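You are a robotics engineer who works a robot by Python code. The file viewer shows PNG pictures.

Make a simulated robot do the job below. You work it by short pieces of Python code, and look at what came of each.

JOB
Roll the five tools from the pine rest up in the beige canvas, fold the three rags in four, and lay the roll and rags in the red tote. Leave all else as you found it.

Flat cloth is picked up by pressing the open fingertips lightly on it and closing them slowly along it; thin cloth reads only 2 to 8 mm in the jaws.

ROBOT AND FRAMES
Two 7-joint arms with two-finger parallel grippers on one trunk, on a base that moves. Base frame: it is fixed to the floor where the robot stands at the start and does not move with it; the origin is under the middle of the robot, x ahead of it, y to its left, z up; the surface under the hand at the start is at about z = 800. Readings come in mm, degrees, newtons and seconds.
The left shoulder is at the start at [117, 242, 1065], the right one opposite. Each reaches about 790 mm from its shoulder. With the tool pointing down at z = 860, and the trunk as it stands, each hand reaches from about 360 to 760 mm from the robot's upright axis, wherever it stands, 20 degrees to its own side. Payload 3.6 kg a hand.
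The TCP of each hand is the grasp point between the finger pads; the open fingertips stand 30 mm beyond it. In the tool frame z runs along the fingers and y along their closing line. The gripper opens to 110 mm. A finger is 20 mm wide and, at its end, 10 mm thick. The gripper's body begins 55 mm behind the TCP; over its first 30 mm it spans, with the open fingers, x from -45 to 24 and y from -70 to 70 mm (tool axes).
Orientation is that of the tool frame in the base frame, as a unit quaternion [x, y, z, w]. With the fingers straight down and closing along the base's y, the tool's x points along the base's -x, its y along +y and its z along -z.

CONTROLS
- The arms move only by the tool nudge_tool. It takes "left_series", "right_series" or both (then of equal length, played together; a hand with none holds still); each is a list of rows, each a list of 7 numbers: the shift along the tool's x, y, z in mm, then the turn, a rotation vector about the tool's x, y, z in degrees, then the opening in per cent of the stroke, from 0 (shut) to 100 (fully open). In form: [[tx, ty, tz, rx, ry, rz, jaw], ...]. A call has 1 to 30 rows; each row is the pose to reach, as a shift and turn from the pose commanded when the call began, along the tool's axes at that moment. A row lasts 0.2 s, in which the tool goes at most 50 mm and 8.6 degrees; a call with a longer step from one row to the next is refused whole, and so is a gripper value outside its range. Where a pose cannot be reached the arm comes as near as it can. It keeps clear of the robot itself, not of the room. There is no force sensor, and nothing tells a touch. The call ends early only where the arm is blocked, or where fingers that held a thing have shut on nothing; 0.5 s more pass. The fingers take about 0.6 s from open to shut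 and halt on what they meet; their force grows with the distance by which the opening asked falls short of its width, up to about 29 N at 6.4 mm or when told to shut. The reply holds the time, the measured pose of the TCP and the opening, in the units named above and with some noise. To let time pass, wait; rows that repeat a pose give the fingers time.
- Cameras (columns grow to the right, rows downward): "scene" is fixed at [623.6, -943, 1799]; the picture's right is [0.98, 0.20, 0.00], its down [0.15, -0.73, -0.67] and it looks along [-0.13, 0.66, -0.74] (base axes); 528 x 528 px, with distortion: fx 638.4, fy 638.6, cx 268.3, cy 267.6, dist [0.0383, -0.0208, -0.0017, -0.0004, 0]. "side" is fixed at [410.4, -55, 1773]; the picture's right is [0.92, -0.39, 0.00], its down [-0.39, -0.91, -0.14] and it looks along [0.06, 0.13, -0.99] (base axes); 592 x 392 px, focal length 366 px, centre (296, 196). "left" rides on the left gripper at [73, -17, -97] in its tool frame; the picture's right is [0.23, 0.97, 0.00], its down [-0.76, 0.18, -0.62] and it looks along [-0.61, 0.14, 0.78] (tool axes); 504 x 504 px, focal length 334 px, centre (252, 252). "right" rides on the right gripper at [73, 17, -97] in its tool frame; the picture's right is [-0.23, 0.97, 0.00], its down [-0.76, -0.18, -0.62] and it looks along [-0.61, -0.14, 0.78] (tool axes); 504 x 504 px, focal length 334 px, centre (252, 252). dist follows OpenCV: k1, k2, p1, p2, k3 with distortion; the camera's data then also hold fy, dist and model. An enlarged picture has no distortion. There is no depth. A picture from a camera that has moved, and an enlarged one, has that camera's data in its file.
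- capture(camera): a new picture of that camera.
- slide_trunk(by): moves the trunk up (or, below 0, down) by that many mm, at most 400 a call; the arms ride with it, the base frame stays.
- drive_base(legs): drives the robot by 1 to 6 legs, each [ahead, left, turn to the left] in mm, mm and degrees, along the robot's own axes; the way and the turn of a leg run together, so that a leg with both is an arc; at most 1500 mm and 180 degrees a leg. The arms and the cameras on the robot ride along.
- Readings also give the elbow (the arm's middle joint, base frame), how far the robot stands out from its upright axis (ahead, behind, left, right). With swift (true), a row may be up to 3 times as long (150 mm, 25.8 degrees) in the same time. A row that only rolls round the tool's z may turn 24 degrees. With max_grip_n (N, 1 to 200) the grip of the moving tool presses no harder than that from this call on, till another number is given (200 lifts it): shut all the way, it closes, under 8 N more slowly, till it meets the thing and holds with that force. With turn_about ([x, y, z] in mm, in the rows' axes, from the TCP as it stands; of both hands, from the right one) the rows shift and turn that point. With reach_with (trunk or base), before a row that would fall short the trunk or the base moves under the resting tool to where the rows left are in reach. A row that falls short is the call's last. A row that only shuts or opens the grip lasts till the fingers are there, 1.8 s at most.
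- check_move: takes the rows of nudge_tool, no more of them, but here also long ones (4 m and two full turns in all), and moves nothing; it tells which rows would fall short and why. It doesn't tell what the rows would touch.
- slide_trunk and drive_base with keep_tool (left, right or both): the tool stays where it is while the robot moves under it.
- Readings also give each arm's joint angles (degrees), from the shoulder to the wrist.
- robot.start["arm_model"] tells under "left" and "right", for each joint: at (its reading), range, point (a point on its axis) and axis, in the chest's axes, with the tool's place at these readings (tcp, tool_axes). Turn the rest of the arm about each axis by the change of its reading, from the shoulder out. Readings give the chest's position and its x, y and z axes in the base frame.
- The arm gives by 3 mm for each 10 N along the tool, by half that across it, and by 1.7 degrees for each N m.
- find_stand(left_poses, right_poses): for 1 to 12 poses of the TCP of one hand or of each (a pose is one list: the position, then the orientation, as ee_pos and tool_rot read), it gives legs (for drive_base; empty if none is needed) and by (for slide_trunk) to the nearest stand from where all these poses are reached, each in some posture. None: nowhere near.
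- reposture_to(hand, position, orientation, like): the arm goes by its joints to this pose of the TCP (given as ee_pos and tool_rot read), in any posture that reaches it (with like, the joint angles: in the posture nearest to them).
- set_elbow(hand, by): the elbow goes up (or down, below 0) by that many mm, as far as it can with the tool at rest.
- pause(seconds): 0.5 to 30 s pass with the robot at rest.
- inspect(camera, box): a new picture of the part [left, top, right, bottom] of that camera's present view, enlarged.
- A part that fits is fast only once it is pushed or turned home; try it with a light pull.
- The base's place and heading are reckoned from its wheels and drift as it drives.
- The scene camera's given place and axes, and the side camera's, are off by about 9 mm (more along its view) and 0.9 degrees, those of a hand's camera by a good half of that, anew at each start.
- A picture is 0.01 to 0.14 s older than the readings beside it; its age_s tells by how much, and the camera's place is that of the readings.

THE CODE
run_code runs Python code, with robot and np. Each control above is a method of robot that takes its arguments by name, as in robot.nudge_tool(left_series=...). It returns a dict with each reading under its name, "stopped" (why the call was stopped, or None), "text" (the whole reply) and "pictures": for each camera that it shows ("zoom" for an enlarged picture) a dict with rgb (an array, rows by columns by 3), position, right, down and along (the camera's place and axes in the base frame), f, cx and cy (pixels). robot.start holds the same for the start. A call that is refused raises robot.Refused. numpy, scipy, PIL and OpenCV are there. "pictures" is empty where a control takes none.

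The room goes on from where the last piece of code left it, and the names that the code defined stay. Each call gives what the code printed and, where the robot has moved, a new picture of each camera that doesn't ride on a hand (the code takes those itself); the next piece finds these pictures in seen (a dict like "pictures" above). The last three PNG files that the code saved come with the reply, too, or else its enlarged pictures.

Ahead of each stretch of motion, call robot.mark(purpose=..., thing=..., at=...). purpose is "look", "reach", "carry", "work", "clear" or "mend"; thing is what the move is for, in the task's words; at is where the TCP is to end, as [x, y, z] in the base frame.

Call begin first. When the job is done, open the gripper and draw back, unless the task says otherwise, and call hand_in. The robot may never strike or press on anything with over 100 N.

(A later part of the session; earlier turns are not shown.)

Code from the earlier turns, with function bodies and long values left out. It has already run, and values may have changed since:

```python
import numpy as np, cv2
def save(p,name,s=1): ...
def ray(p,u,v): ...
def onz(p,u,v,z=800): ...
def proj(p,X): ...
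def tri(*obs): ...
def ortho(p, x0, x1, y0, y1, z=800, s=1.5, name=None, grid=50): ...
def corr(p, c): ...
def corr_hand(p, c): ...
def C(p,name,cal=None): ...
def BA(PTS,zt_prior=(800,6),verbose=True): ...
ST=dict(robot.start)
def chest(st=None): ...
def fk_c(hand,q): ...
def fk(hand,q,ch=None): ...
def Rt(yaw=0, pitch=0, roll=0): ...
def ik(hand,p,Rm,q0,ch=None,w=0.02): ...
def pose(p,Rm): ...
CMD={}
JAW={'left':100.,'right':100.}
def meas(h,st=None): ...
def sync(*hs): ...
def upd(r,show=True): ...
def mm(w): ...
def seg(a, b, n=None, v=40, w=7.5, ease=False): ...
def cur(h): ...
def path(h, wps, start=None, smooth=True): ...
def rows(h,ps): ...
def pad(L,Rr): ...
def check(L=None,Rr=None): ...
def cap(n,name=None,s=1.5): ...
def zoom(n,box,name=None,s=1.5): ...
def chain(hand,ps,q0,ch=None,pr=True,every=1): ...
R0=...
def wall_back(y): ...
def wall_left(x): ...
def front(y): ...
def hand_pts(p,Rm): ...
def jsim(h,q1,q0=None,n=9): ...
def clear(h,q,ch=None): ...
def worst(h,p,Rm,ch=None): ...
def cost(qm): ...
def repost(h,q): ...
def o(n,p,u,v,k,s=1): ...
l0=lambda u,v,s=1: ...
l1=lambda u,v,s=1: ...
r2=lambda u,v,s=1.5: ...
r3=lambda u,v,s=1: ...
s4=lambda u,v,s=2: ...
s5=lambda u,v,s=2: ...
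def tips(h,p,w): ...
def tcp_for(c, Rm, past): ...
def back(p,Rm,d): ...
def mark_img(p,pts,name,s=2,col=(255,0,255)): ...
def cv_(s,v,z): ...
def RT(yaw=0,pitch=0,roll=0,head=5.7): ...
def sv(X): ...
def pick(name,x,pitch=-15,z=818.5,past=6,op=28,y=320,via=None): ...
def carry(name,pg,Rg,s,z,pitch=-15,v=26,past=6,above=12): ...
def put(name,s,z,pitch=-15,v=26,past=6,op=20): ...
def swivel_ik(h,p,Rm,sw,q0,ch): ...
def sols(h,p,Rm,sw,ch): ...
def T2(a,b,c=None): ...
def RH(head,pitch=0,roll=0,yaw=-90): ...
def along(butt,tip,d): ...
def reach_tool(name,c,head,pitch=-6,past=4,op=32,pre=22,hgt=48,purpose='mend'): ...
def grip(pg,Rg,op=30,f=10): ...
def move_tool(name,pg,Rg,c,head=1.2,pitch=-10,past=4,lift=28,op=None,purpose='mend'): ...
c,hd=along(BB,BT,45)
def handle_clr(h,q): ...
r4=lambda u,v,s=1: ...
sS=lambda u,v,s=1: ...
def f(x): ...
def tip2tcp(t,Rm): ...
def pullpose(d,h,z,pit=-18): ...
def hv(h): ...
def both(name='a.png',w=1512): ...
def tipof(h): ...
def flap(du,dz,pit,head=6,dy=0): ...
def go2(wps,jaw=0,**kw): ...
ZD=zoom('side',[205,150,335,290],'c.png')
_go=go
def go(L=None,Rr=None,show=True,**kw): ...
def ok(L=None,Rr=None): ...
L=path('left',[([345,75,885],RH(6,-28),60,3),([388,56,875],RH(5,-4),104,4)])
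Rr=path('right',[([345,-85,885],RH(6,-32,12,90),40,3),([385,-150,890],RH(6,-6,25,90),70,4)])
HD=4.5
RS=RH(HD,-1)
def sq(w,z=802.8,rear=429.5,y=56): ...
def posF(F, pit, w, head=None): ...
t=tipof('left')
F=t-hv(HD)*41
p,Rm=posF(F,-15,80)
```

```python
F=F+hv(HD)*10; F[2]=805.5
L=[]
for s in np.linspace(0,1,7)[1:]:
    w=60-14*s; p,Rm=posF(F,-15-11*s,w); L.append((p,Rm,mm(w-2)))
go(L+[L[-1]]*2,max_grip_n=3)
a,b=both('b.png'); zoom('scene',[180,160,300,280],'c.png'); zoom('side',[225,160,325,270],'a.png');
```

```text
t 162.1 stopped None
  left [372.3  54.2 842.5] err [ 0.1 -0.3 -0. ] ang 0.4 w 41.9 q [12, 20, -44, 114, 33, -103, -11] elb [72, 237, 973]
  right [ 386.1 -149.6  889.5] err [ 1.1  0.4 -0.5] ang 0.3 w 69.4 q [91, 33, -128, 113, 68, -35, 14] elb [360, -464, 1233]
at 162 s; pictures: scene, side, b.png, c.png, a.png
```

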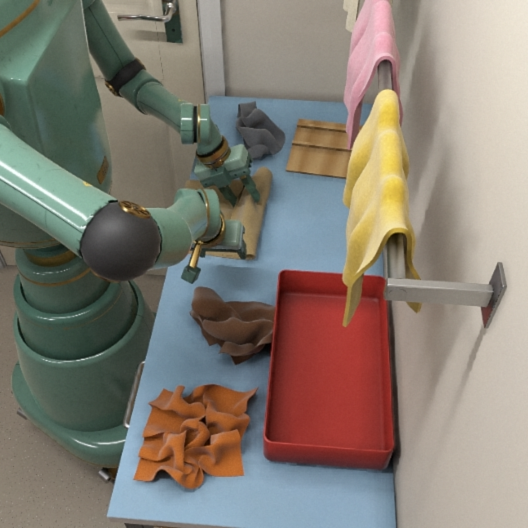

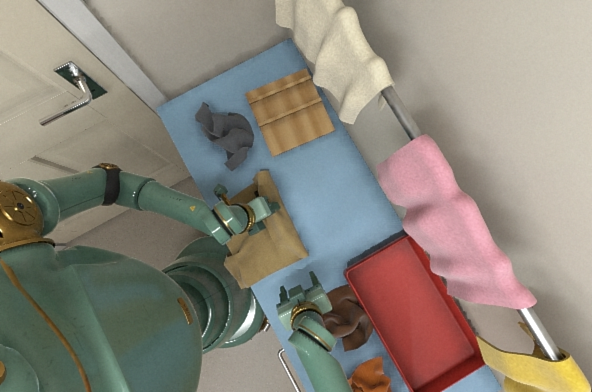

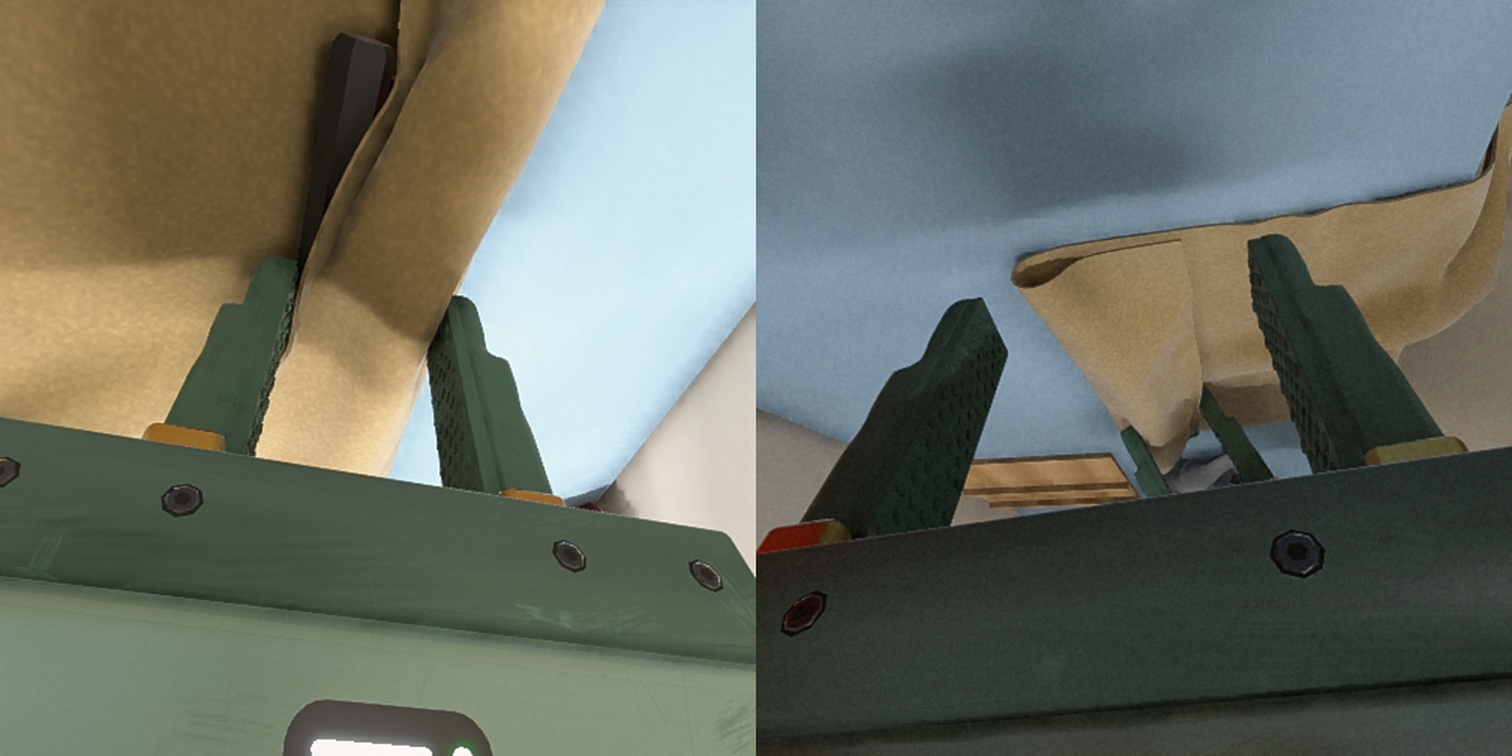

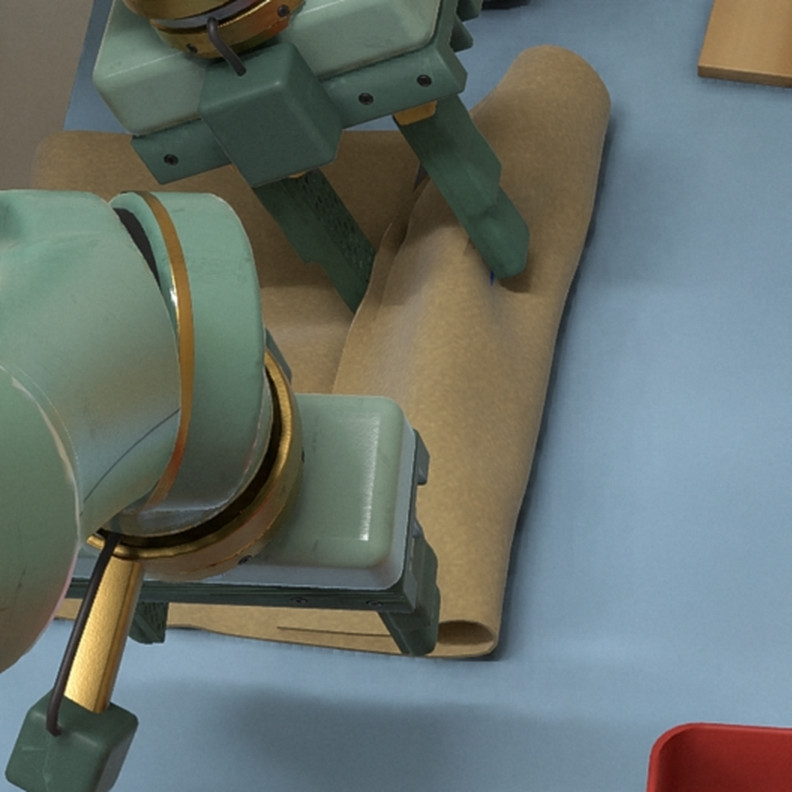

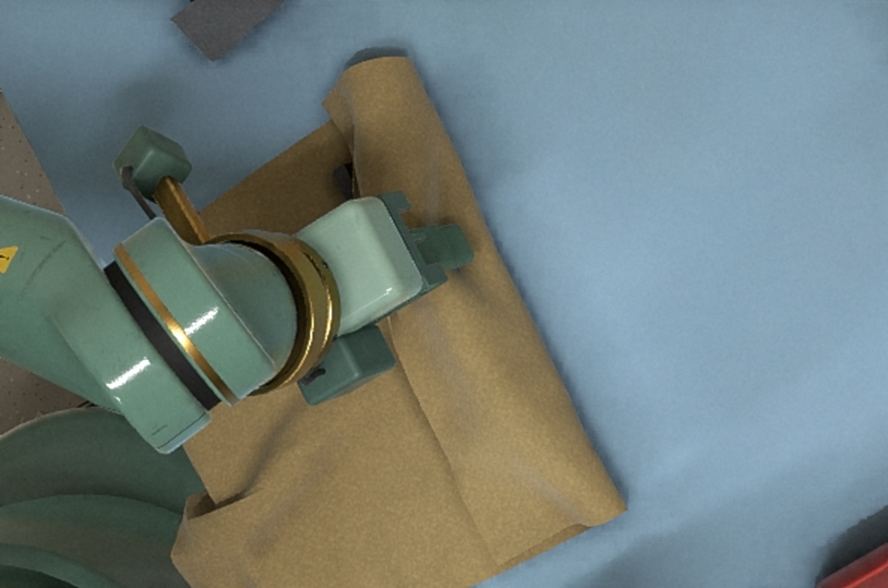

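```python
L=[]
for s in np.linspace(0,1,8)[1:]:
    w=41-2*s; p,Rm=posF(F+[-8*s,0,4.5*s],-26-32*s,w); L.append((p,Rm,mm(32)))
ok(L)
go(L,max_grip_n=5); print(handle_clr('left',ST['left_joint angles']))
a,b=both('b.png'); zoom('scene',[180,160,300,280],'c.png'); zoom('side',[225,160,325,270],'a.png');
```

```text
check: every row is in reach
t 164.1 stopped None
  left [341.6  52.5 842.3] err [-0.  -0.2 -0.1] ang 0.3 w 31.7 q [2, 29, -58, 115, -22, -74, 6] elb [11, 271, 983]
  right [ 386.  -149.4  889.6] err [ 1.   0.6 -0.4] ang 0.3 w 69.4 q [91, 33, -128, 113, 68, -35, 14] elb [360, -464, 1233]
74.84187515294758
at 164 s; pictures: scene, side, b.png, c.png, a.png
```

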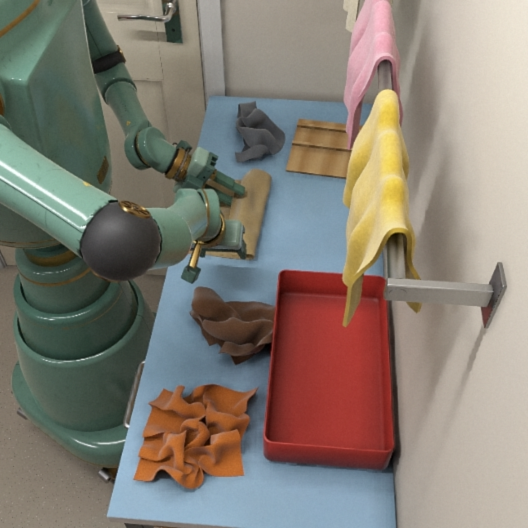

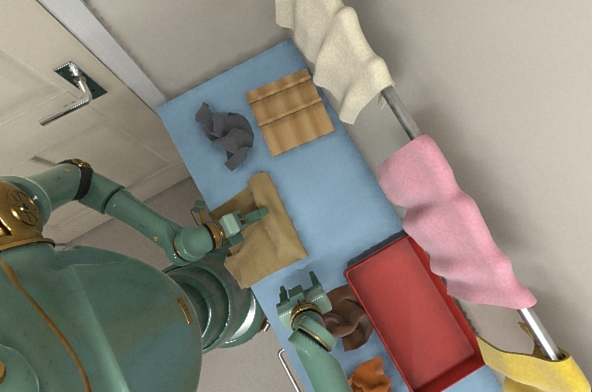

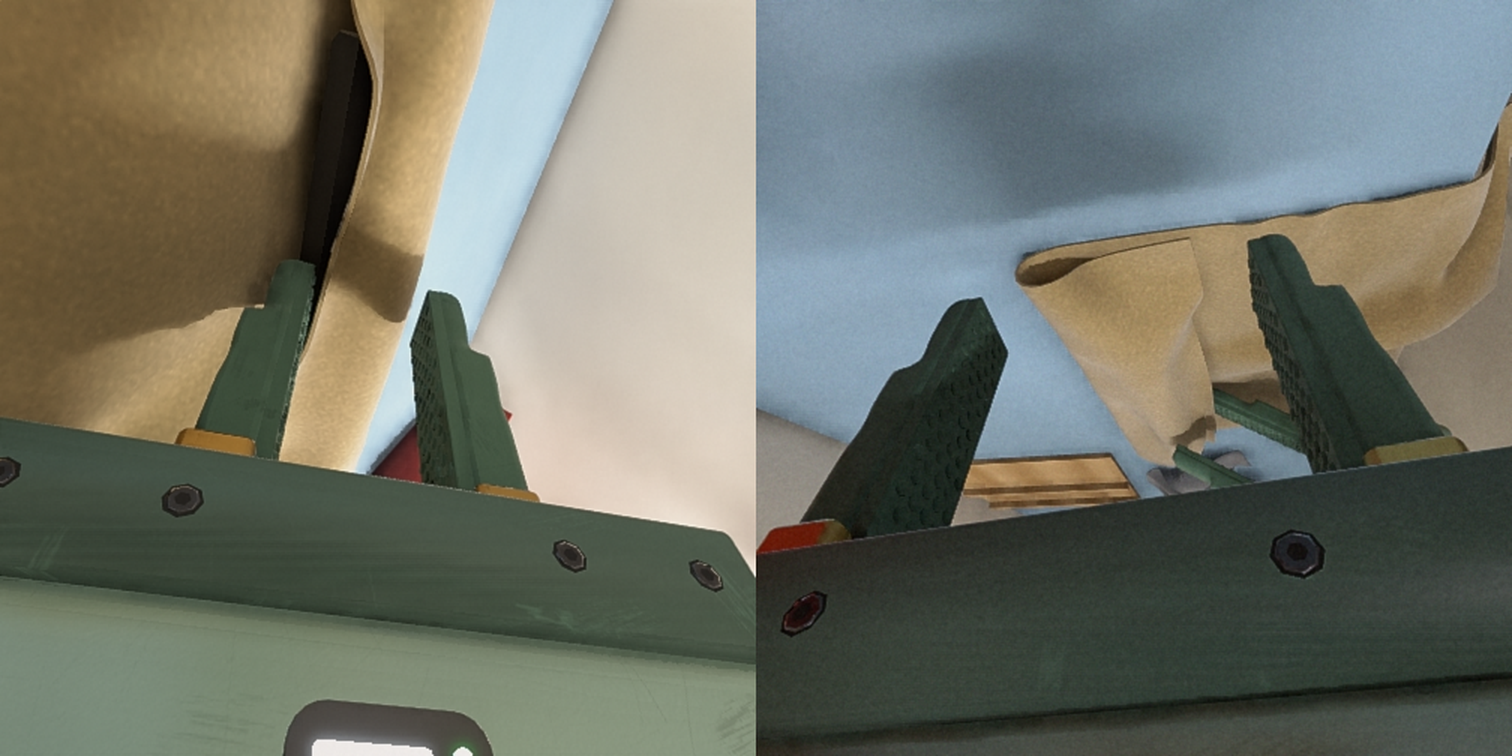

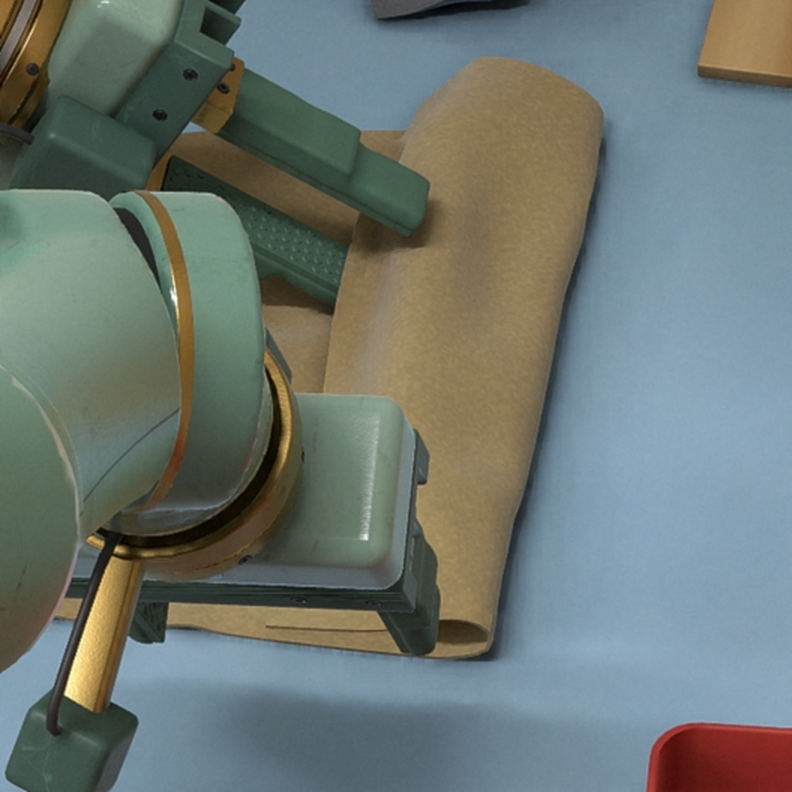

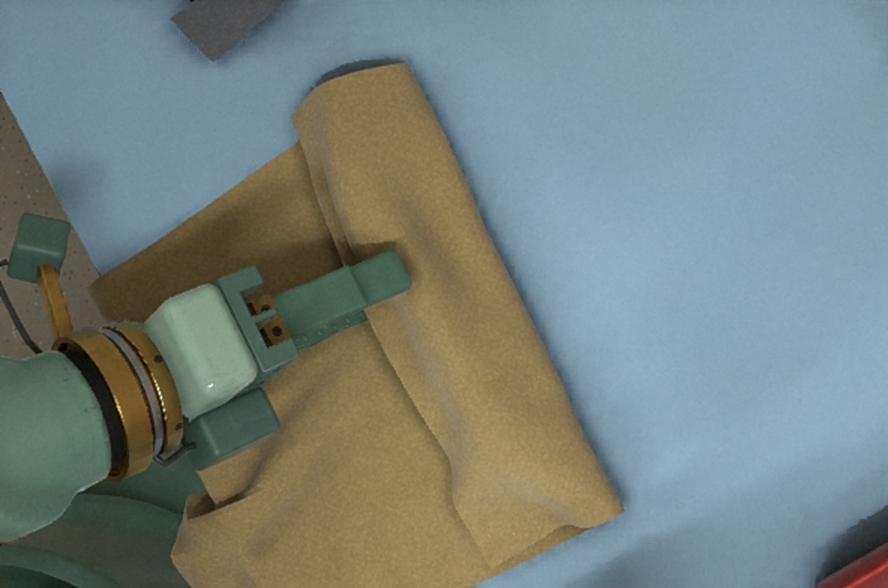

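```python
p,Rm=CMD['left']
robot.mark(purpose='work',thing='canvas with the tools',at=[390,55,833])
RS=RH(HD,0)
L=path('left',[(back(p,Rm,14)+[0,0,3],Rm,42,1),([345,53,872],RH(HD,-40),70,3),([388,55,872],RS,92,5)])
ok(L); go(L)
a,b=both('b.png'); ortho(C(a,'left'),310,470,-60,160,z=812,s=4,grid=20,name='a.png'); zoom('right',[150,120,400,370],'c.png',1.5);
```

```text
check: every row is in reach
t 166.3 stopped None
  left [388.3  54.9 871.5] err [ 0.3 -0.1 -0.5] ang 0.4 w 91.8 q [18, -1, -21, 101, 67, -151, -6] elb [124, 133, 970]
  right [ 386.3 -149.7  889.3] err [ 1.3  0.3 -0.7] ang 0.3 w 69.4 q [91, 33, -128, 113, 68, -35, 14] elb [360, -464, 1233]
at 166 s; pictures: scene, side, b.png, a.png, c.png
```

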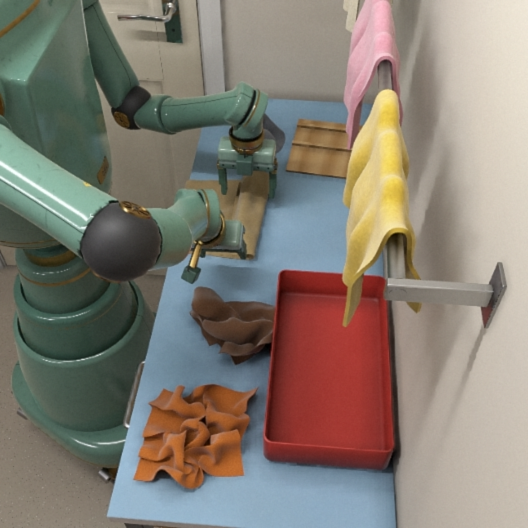

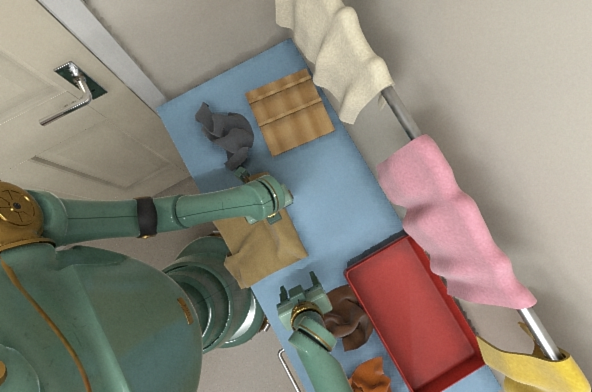

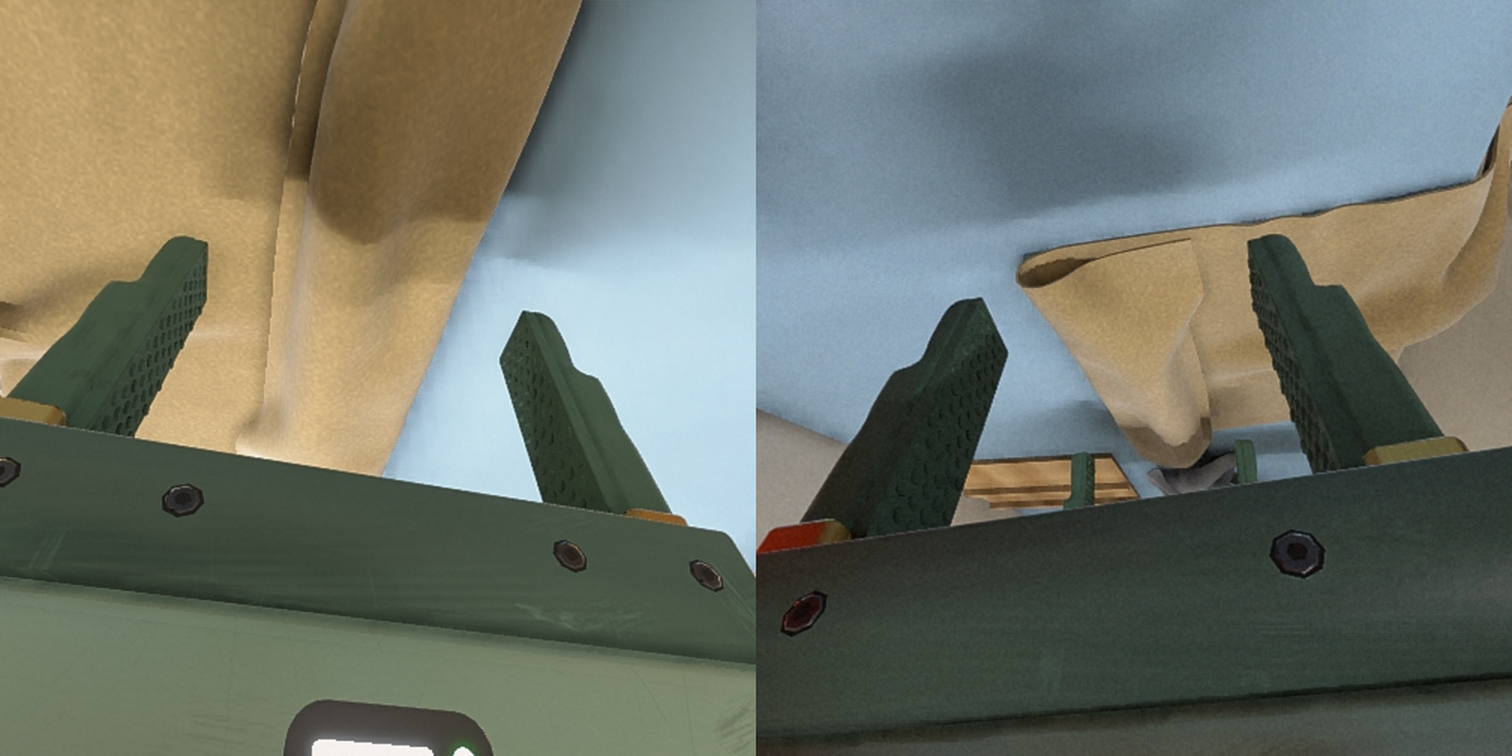

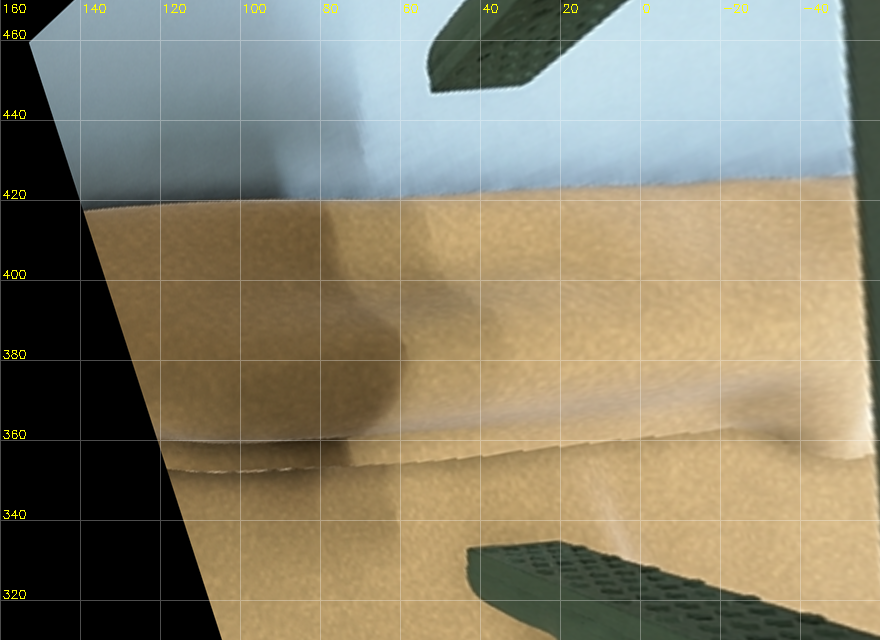

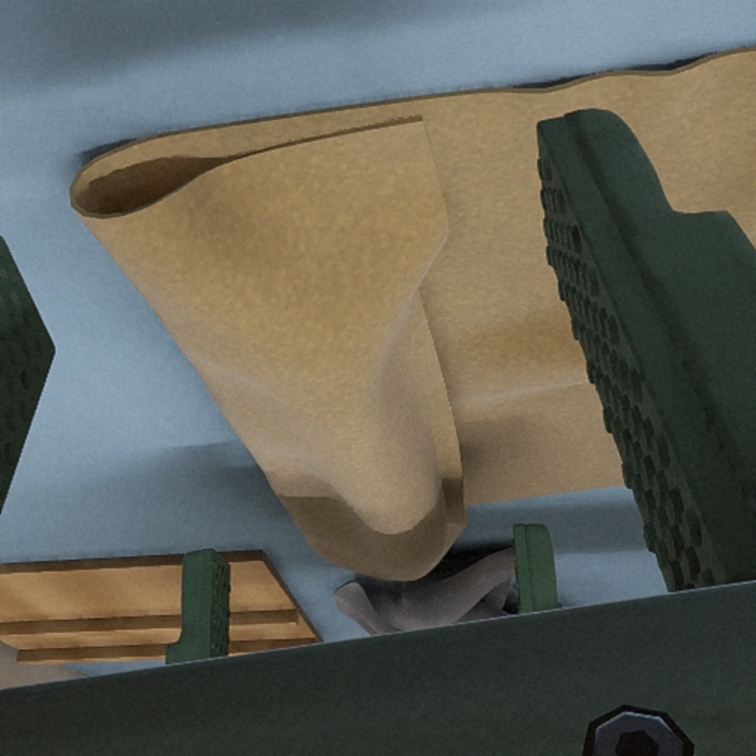

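```python
F=np.array([349,52,802.8])
p,Rm=posF(F,0,78)
go(path('left',[(p+[0,0,16],Rm,80,1),(p,Rm,78,2)],smooth=False),show=False)
F=np.array([357,52.5,803.0]); p,Rm=posF(F,0,63)
go(path('left',[(p,Rm,56,4),(p,Rm,56,2)],smooth=False),max_grip_n=2)
w0=ST['left_gripper_width']
p,Rm=posF(F+[0,0,1.2],-10,min(w0,64)-4)
go(path('left',[(p,Rm,47,5),(p,Rm,47,2)],smooth=False),max_grip_n=2)
a,b=both('b.png'); zoom('right',[150,120,400,370],'c.png',1.5); zoom('scene',[180,160,300,280],'a.png');
```

```text
t 169.6 stopped None
  left [388.5  55.  833.3] err [0.1 0.  0.3] ang 0.2 w 55.7 q [19, 4, -27, 96, 60, -135, -13] elb [123, 158, 970]
  right [ 386.  -149.5  889.6] err [ 1.   0.5 -0.4] ang 0.3 w 69.4 q [91, 33, -128, 113, 68, -35, 14] elb [360, -464, 1233]
t 171.1 stopped None
  left [377.2  53.9 838.1] err [ 0.  -0.2 -0.1] ang 0.5 w 52.2 q [14, 9, -32, 105, 51, -123, -15] elb [93, 183, 964]
  right [ 386.1 -149.5  889.5] err [ 1.1  0.5 -0.5] ang 0.3 w 69.4 q [91, 33, -128, 113, 68, -35, 14] elb [360, -464, 1233]
at 171 s; pictures: scene, side, b.png, c.png, a.png
```

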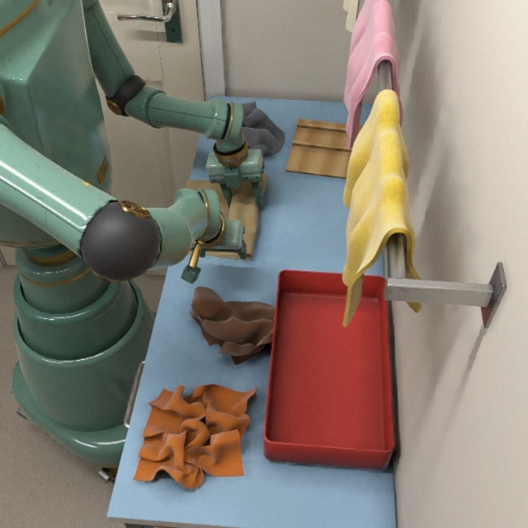

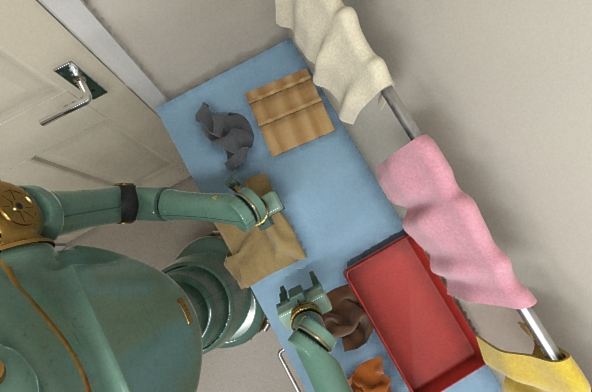

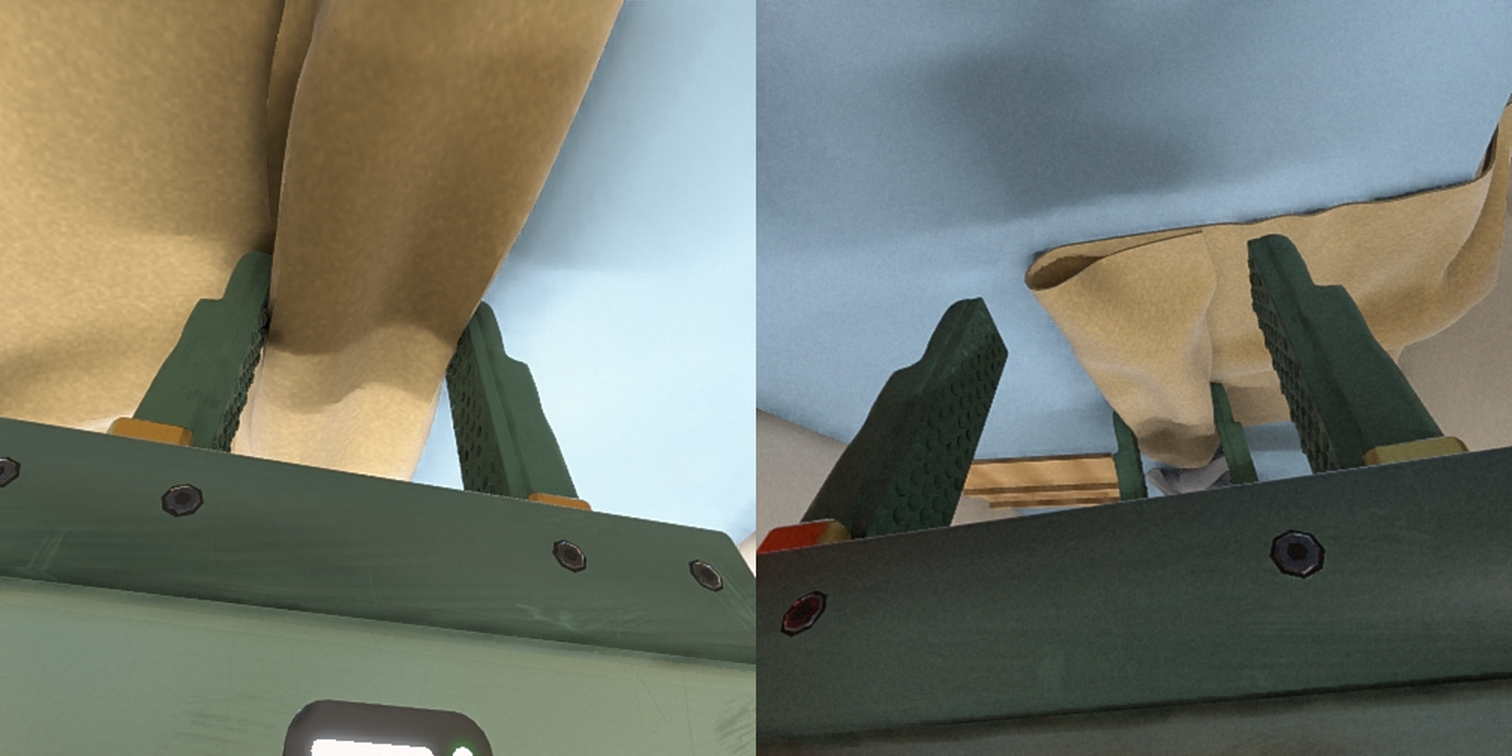

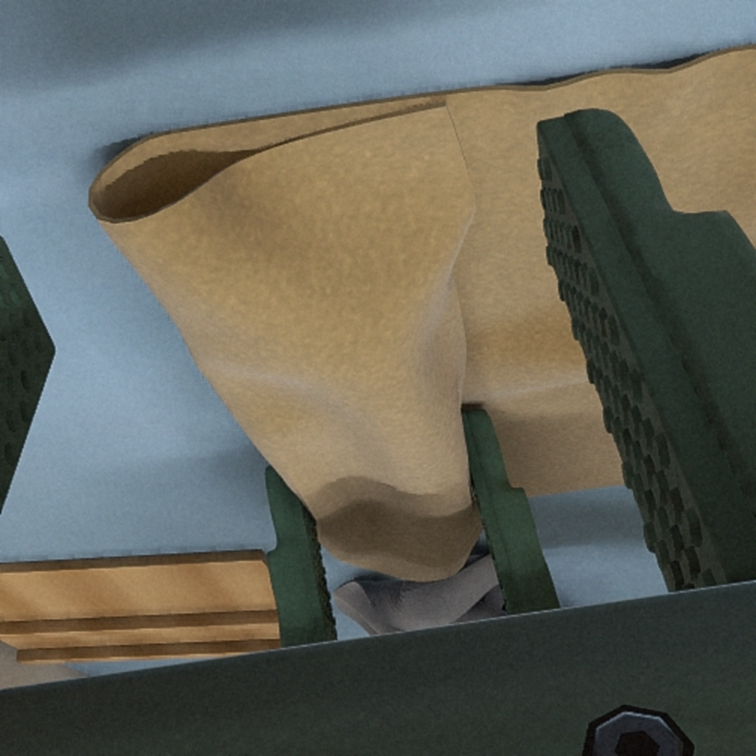

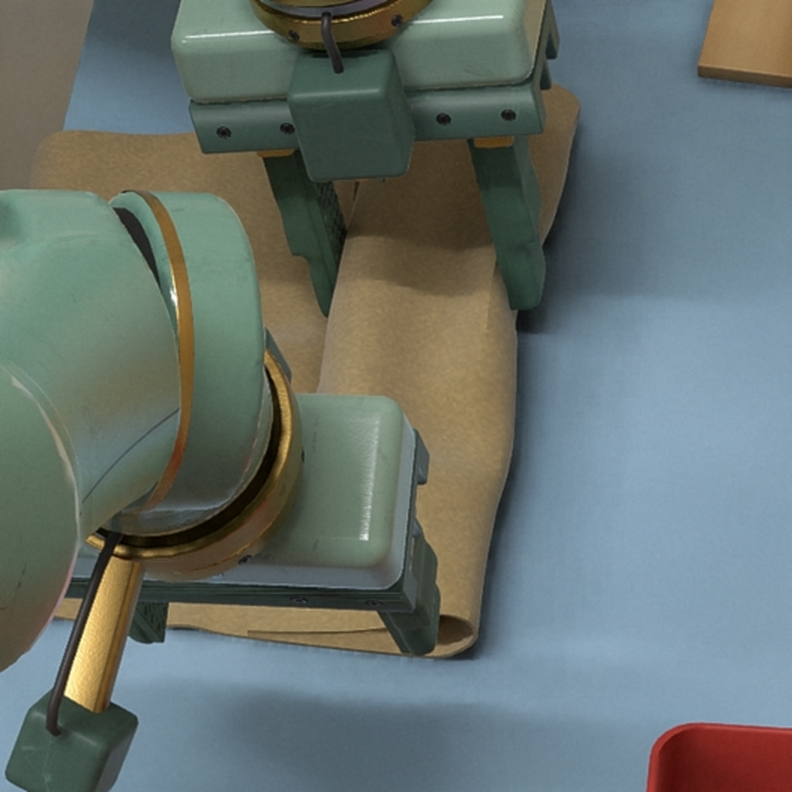

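```python
go(path('left',[(None,None,30,3)],smooth=False),max_grip_n=7)
w=ST['left_gripper_width']
p0,R0=CMD['left']; c=R0.apply([0,1,0]); c=c if c[0]>0 else -c
F0=tipof('left')-c*w/2; print(F0,w)
def stroke(F0,p0,p1,w,dx,n=None,jaw=0,head=None):
    n=n or int(np.ceil(abs(p1-p0)/7)); L=[]
    for s in np.linspace(0,1,n+1)[1:]:
        pit=p0+(p1-p0)*s
        zmin=803+10*np.sin(np.radians(max(-pit,0)))+w*np.sin(np.radians(max(pit,0)))
        z0=803+10*np.sin(np.radians(max(-p0,0)))+w*np.sin(np.radians(max(p0,0)))
        Fz=zmin+(F0[2]-z0)*(1-s)
        Fs=F0+hv(HD)*dx*s; Fs[2]=Fz
        p,Rm=posF(Fs,pit,w,head); L.append((p,Rm,mm(jaw)))
    return L
L=stroke(F0,-10,-66,w,4,jaw=30)
print([round(handle_clr('left',q)) for q in chain('left',L,ST['left_joint angles'],pr=False)], hand_pts(L[-1][0],L[-1][1].as_matrix())[4:].round())
check(L)
```

```text
t 172.3 stopped stopped in row 1 (left hand): the held thing left the tool; the commanded pose is now the measured one
  left [377.2  54.3 838.9] err [0.  0.2 0.7] ang 0.4 w 40.6 q [14, 9, -32, 106, 50, -123, -15] elb [92, 183, 964]
  right [ 386.  -149.5  889.6] err [ 1.   0.5 -0.4] ang 0.3 w 69.4 q [91, 33, -128, 113, 68, -35, 14] elb [360, -464, 1233]
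t: 172.3
left_ee_pos: [377.2, 54.3, 838.9]
left_tool_rot: [0.675, 0.733, 0.064, 0.062]
left_gripper_width: 40.6
left_joint angles: [13.6, 9.3, -31.6, 105.7, 50.4, -123.1, -15.0]
left_elbow: [91.9, 183.1, 963.9]
right_ee_pos: [386.0, -149.5, 889.6]
right_tool_rot: [0.718, -0.659, -0.128, -0.184]
right_gripper_width: 69.4
right_joint angles: [91.4, 33.4, -127.9, 113.0, 68.4, -35.1, 14.4]
right_elbow: [359.9, -463.9, 1233.1]
left joints allow a turn about the tool's z of: [180.0, -50.0]
trunk travel left (down, up): [-382.0, 381.0]
robot x, y, heading: [-0.0, -106.4, 5.9]
stands out: [440.0, 270.0, 340.0, 470.0]
chest position: [29.9, -101.7, 1268.7]
chest axes: [[0.9912, 0.1025, -0.0843], [-0.1028, 0.9947, 0.0], [0.0839, 0.0086, 0.9964]]
stopped in row 1 (left hand): the held thing left the tool; the commanded pose is now the measured one
Traceback (most recent call last):
  File "code78", line 1, in <module>
    go(path('left',[(None,None,30,3)],smooth=False),max_grip_n=7)
    ~~^^^^^^^^^^^^^^^^^^^^^^^^^^^^^^^^^^^^^^^^^^^^^^^^^^^^^^^^^^^
  File "code71", line 4, in go
    r=_go(L,Rr,show,**kw)
  File "code8", line 69, in go
    print(r['text']); sync(*[h for h,x in(('left',L),('right',Rr)) if x]); raise RuntimeError('stopped')
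                                                                           ^^^^^^^^^^^^^^^^^^^^^^^^^^^^^
RuntimeError: stopped
at 172 s; pictures: scene, side
```

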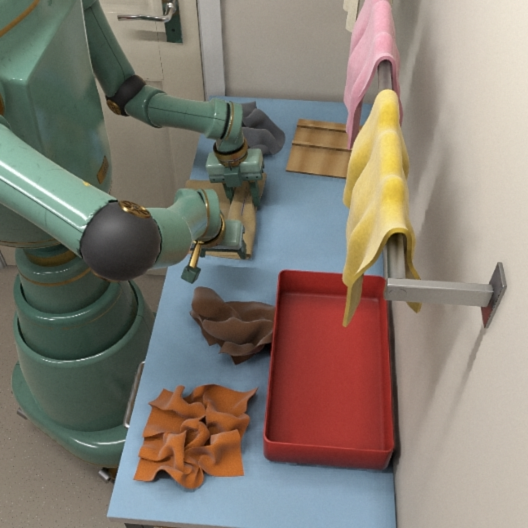

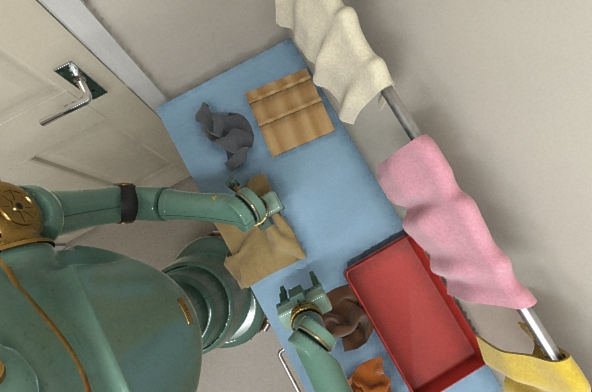

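```python
a,b=both('b.png'); zoom('right',[150,120,400,370],'c.png',1.5); zoom('scene',[180,160,300,280],'a.png');
```

```text
at 172 s; pictures: b.png, c.png, a.png
```

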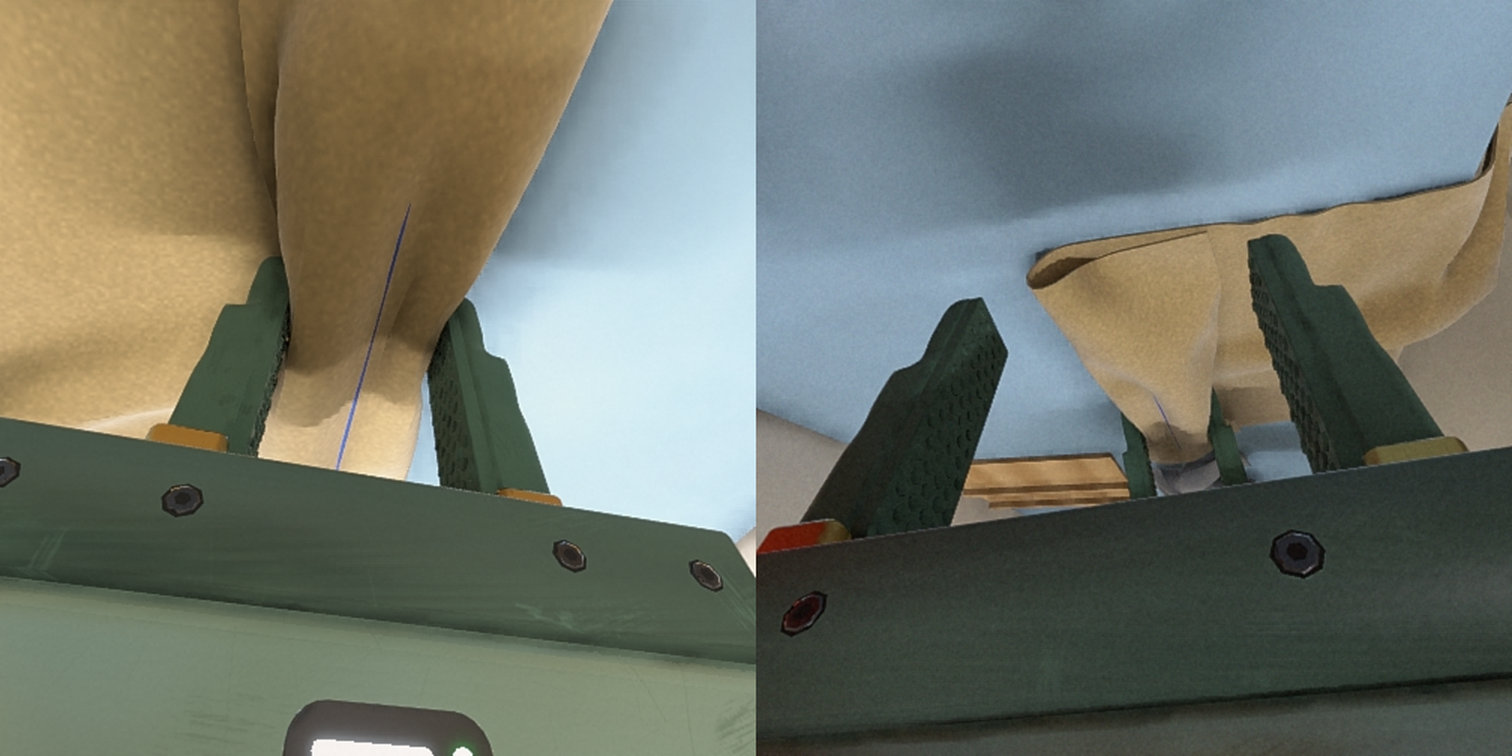

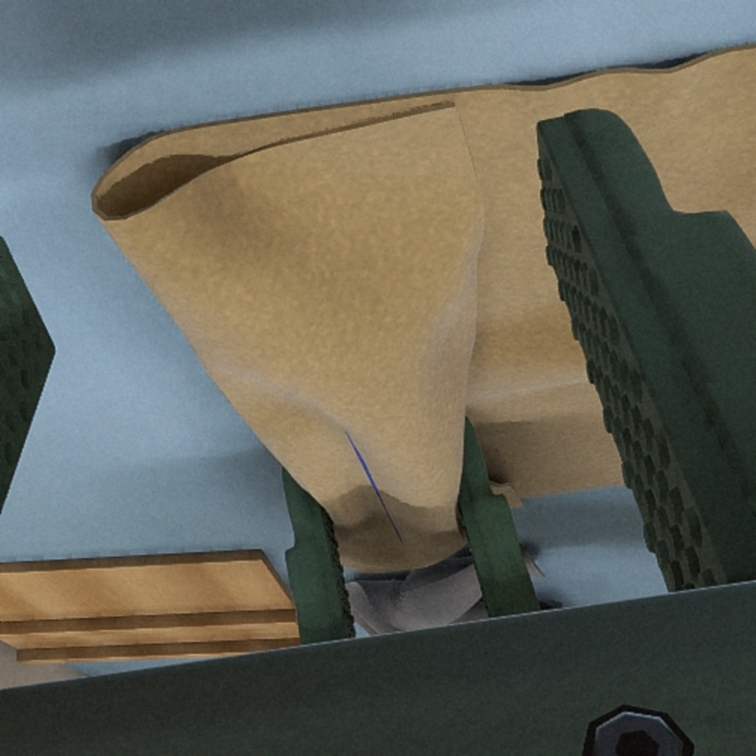

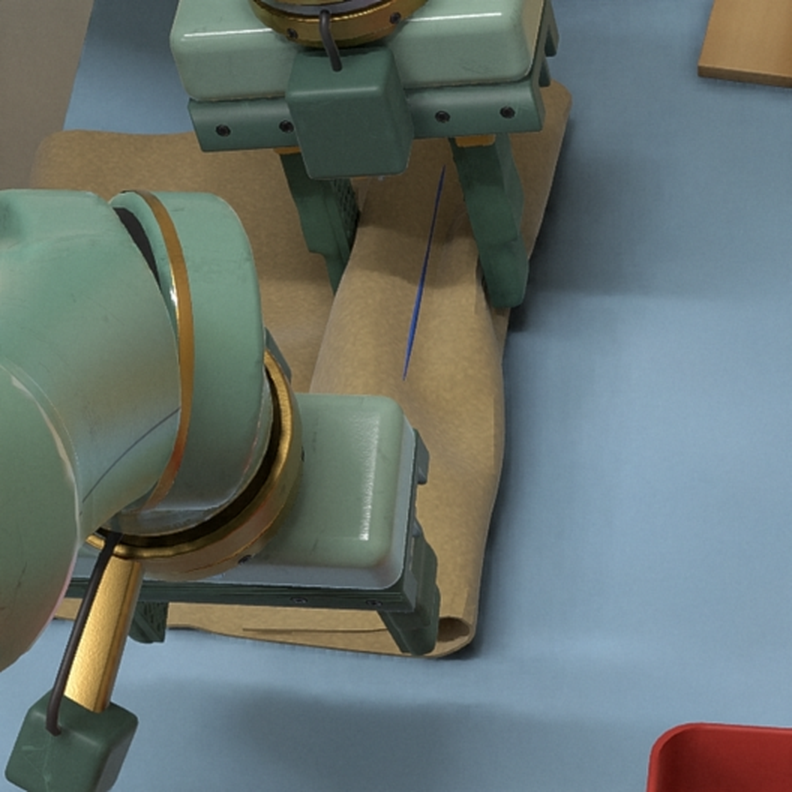

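```python
JAW['left']=mm(30)
w=ST['left_gripper_width']
def nearF(w):
    p0,R0=CMD['left']; c=R0.apply([0,1,0]); c=c if c[0]>0 else -c
    return tipof('left')-c*w/2
F0=nearF(w); print(F0,w)
def stroke(F0,p0,p1,w,dx,n=None,jaw=0,head=None):
    n=n or int(np.ceil(abs(p1-p0)/7)); L=[]
    zf=lambda pit:802.5+9*np.sin(np.radians(max(-pit,0)))+w*np.sin(np.radians(max(pit,0)))
    for s in np.linspace(0,1,n+1)[1:]:
        pit=p0+(p1-p0)*s
        Fs=F0+hv(HD)*dx*s; Fs[2]=zf(pit)+(F0[2]-zf(p0))*(1-s)
        p,Rm=posF(Fs,pit,w,head); L.append((p,Rm,mm(jaw)))
    return L
L=stroke(F0,-10,-66,w,10,jaw=30)
print([round(handle_clr('left',q)) for q in chain('left',L,ST['left_joint angles'],pr=False)], hand_pts(L[-1][0],L[-1][1].as_matrix())[4:].round())
ok(L)
```

```text
[362.6  53.  805.8] 40.6
[155, 138, 121, 108, 96, 89, 84, 83] [[279.   1. 800.]
 [251.  -1. 812.]
 [335.   6. 928.]
 [308.   4. 940.]
 [273.  70. 800.]
 [246.  68. 812.]
 [330.  74. 928.]
 [303.  72. 940.]
 [257. 140. 837.]
 [221. 137. 854.]
 [289. 142. 911.]
 [253. 140. 927.]]
check: every row is in reach
at 172 s; pictures: scene, side
```

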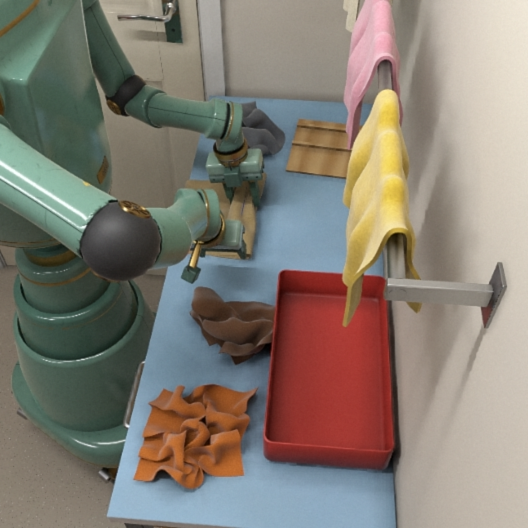

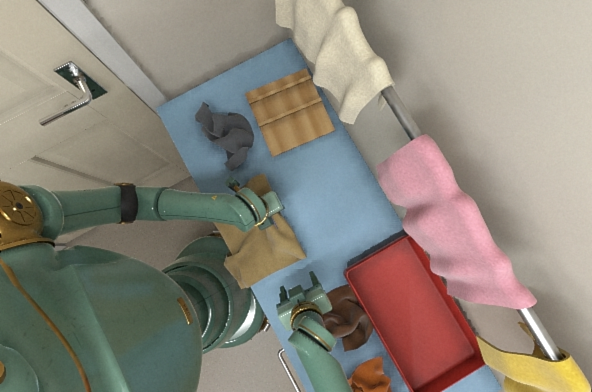

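```python
L=stroke(F0,-10,-62,w,4,jaw=30)
go(L,max_grip_n=6)
a,b=both('b.png'); zoom('right',[150,120,400,370],'c.png',1.5); zoom('scene',[180,160,300,280],'a.png');
```

```text
t 174.5 stopped None
  left [349.8  51.7 842.5] err [ 0.1 -0.2  0. ] ang 0.1 w 28.5 q [-1, 27, -54, 112, -30, -69, 5] elb [-1, 258, 978]
  right [ 386.  -149.4  889.6] err [ 1.   0.6 -0.4] ang 0.3 w 69.4 q [91, 33, -128, 113, 68, -35, 14] elb [360, -464, 1233]
at 174 s; pictures: scene, side, b.png, c.png, a.png
```

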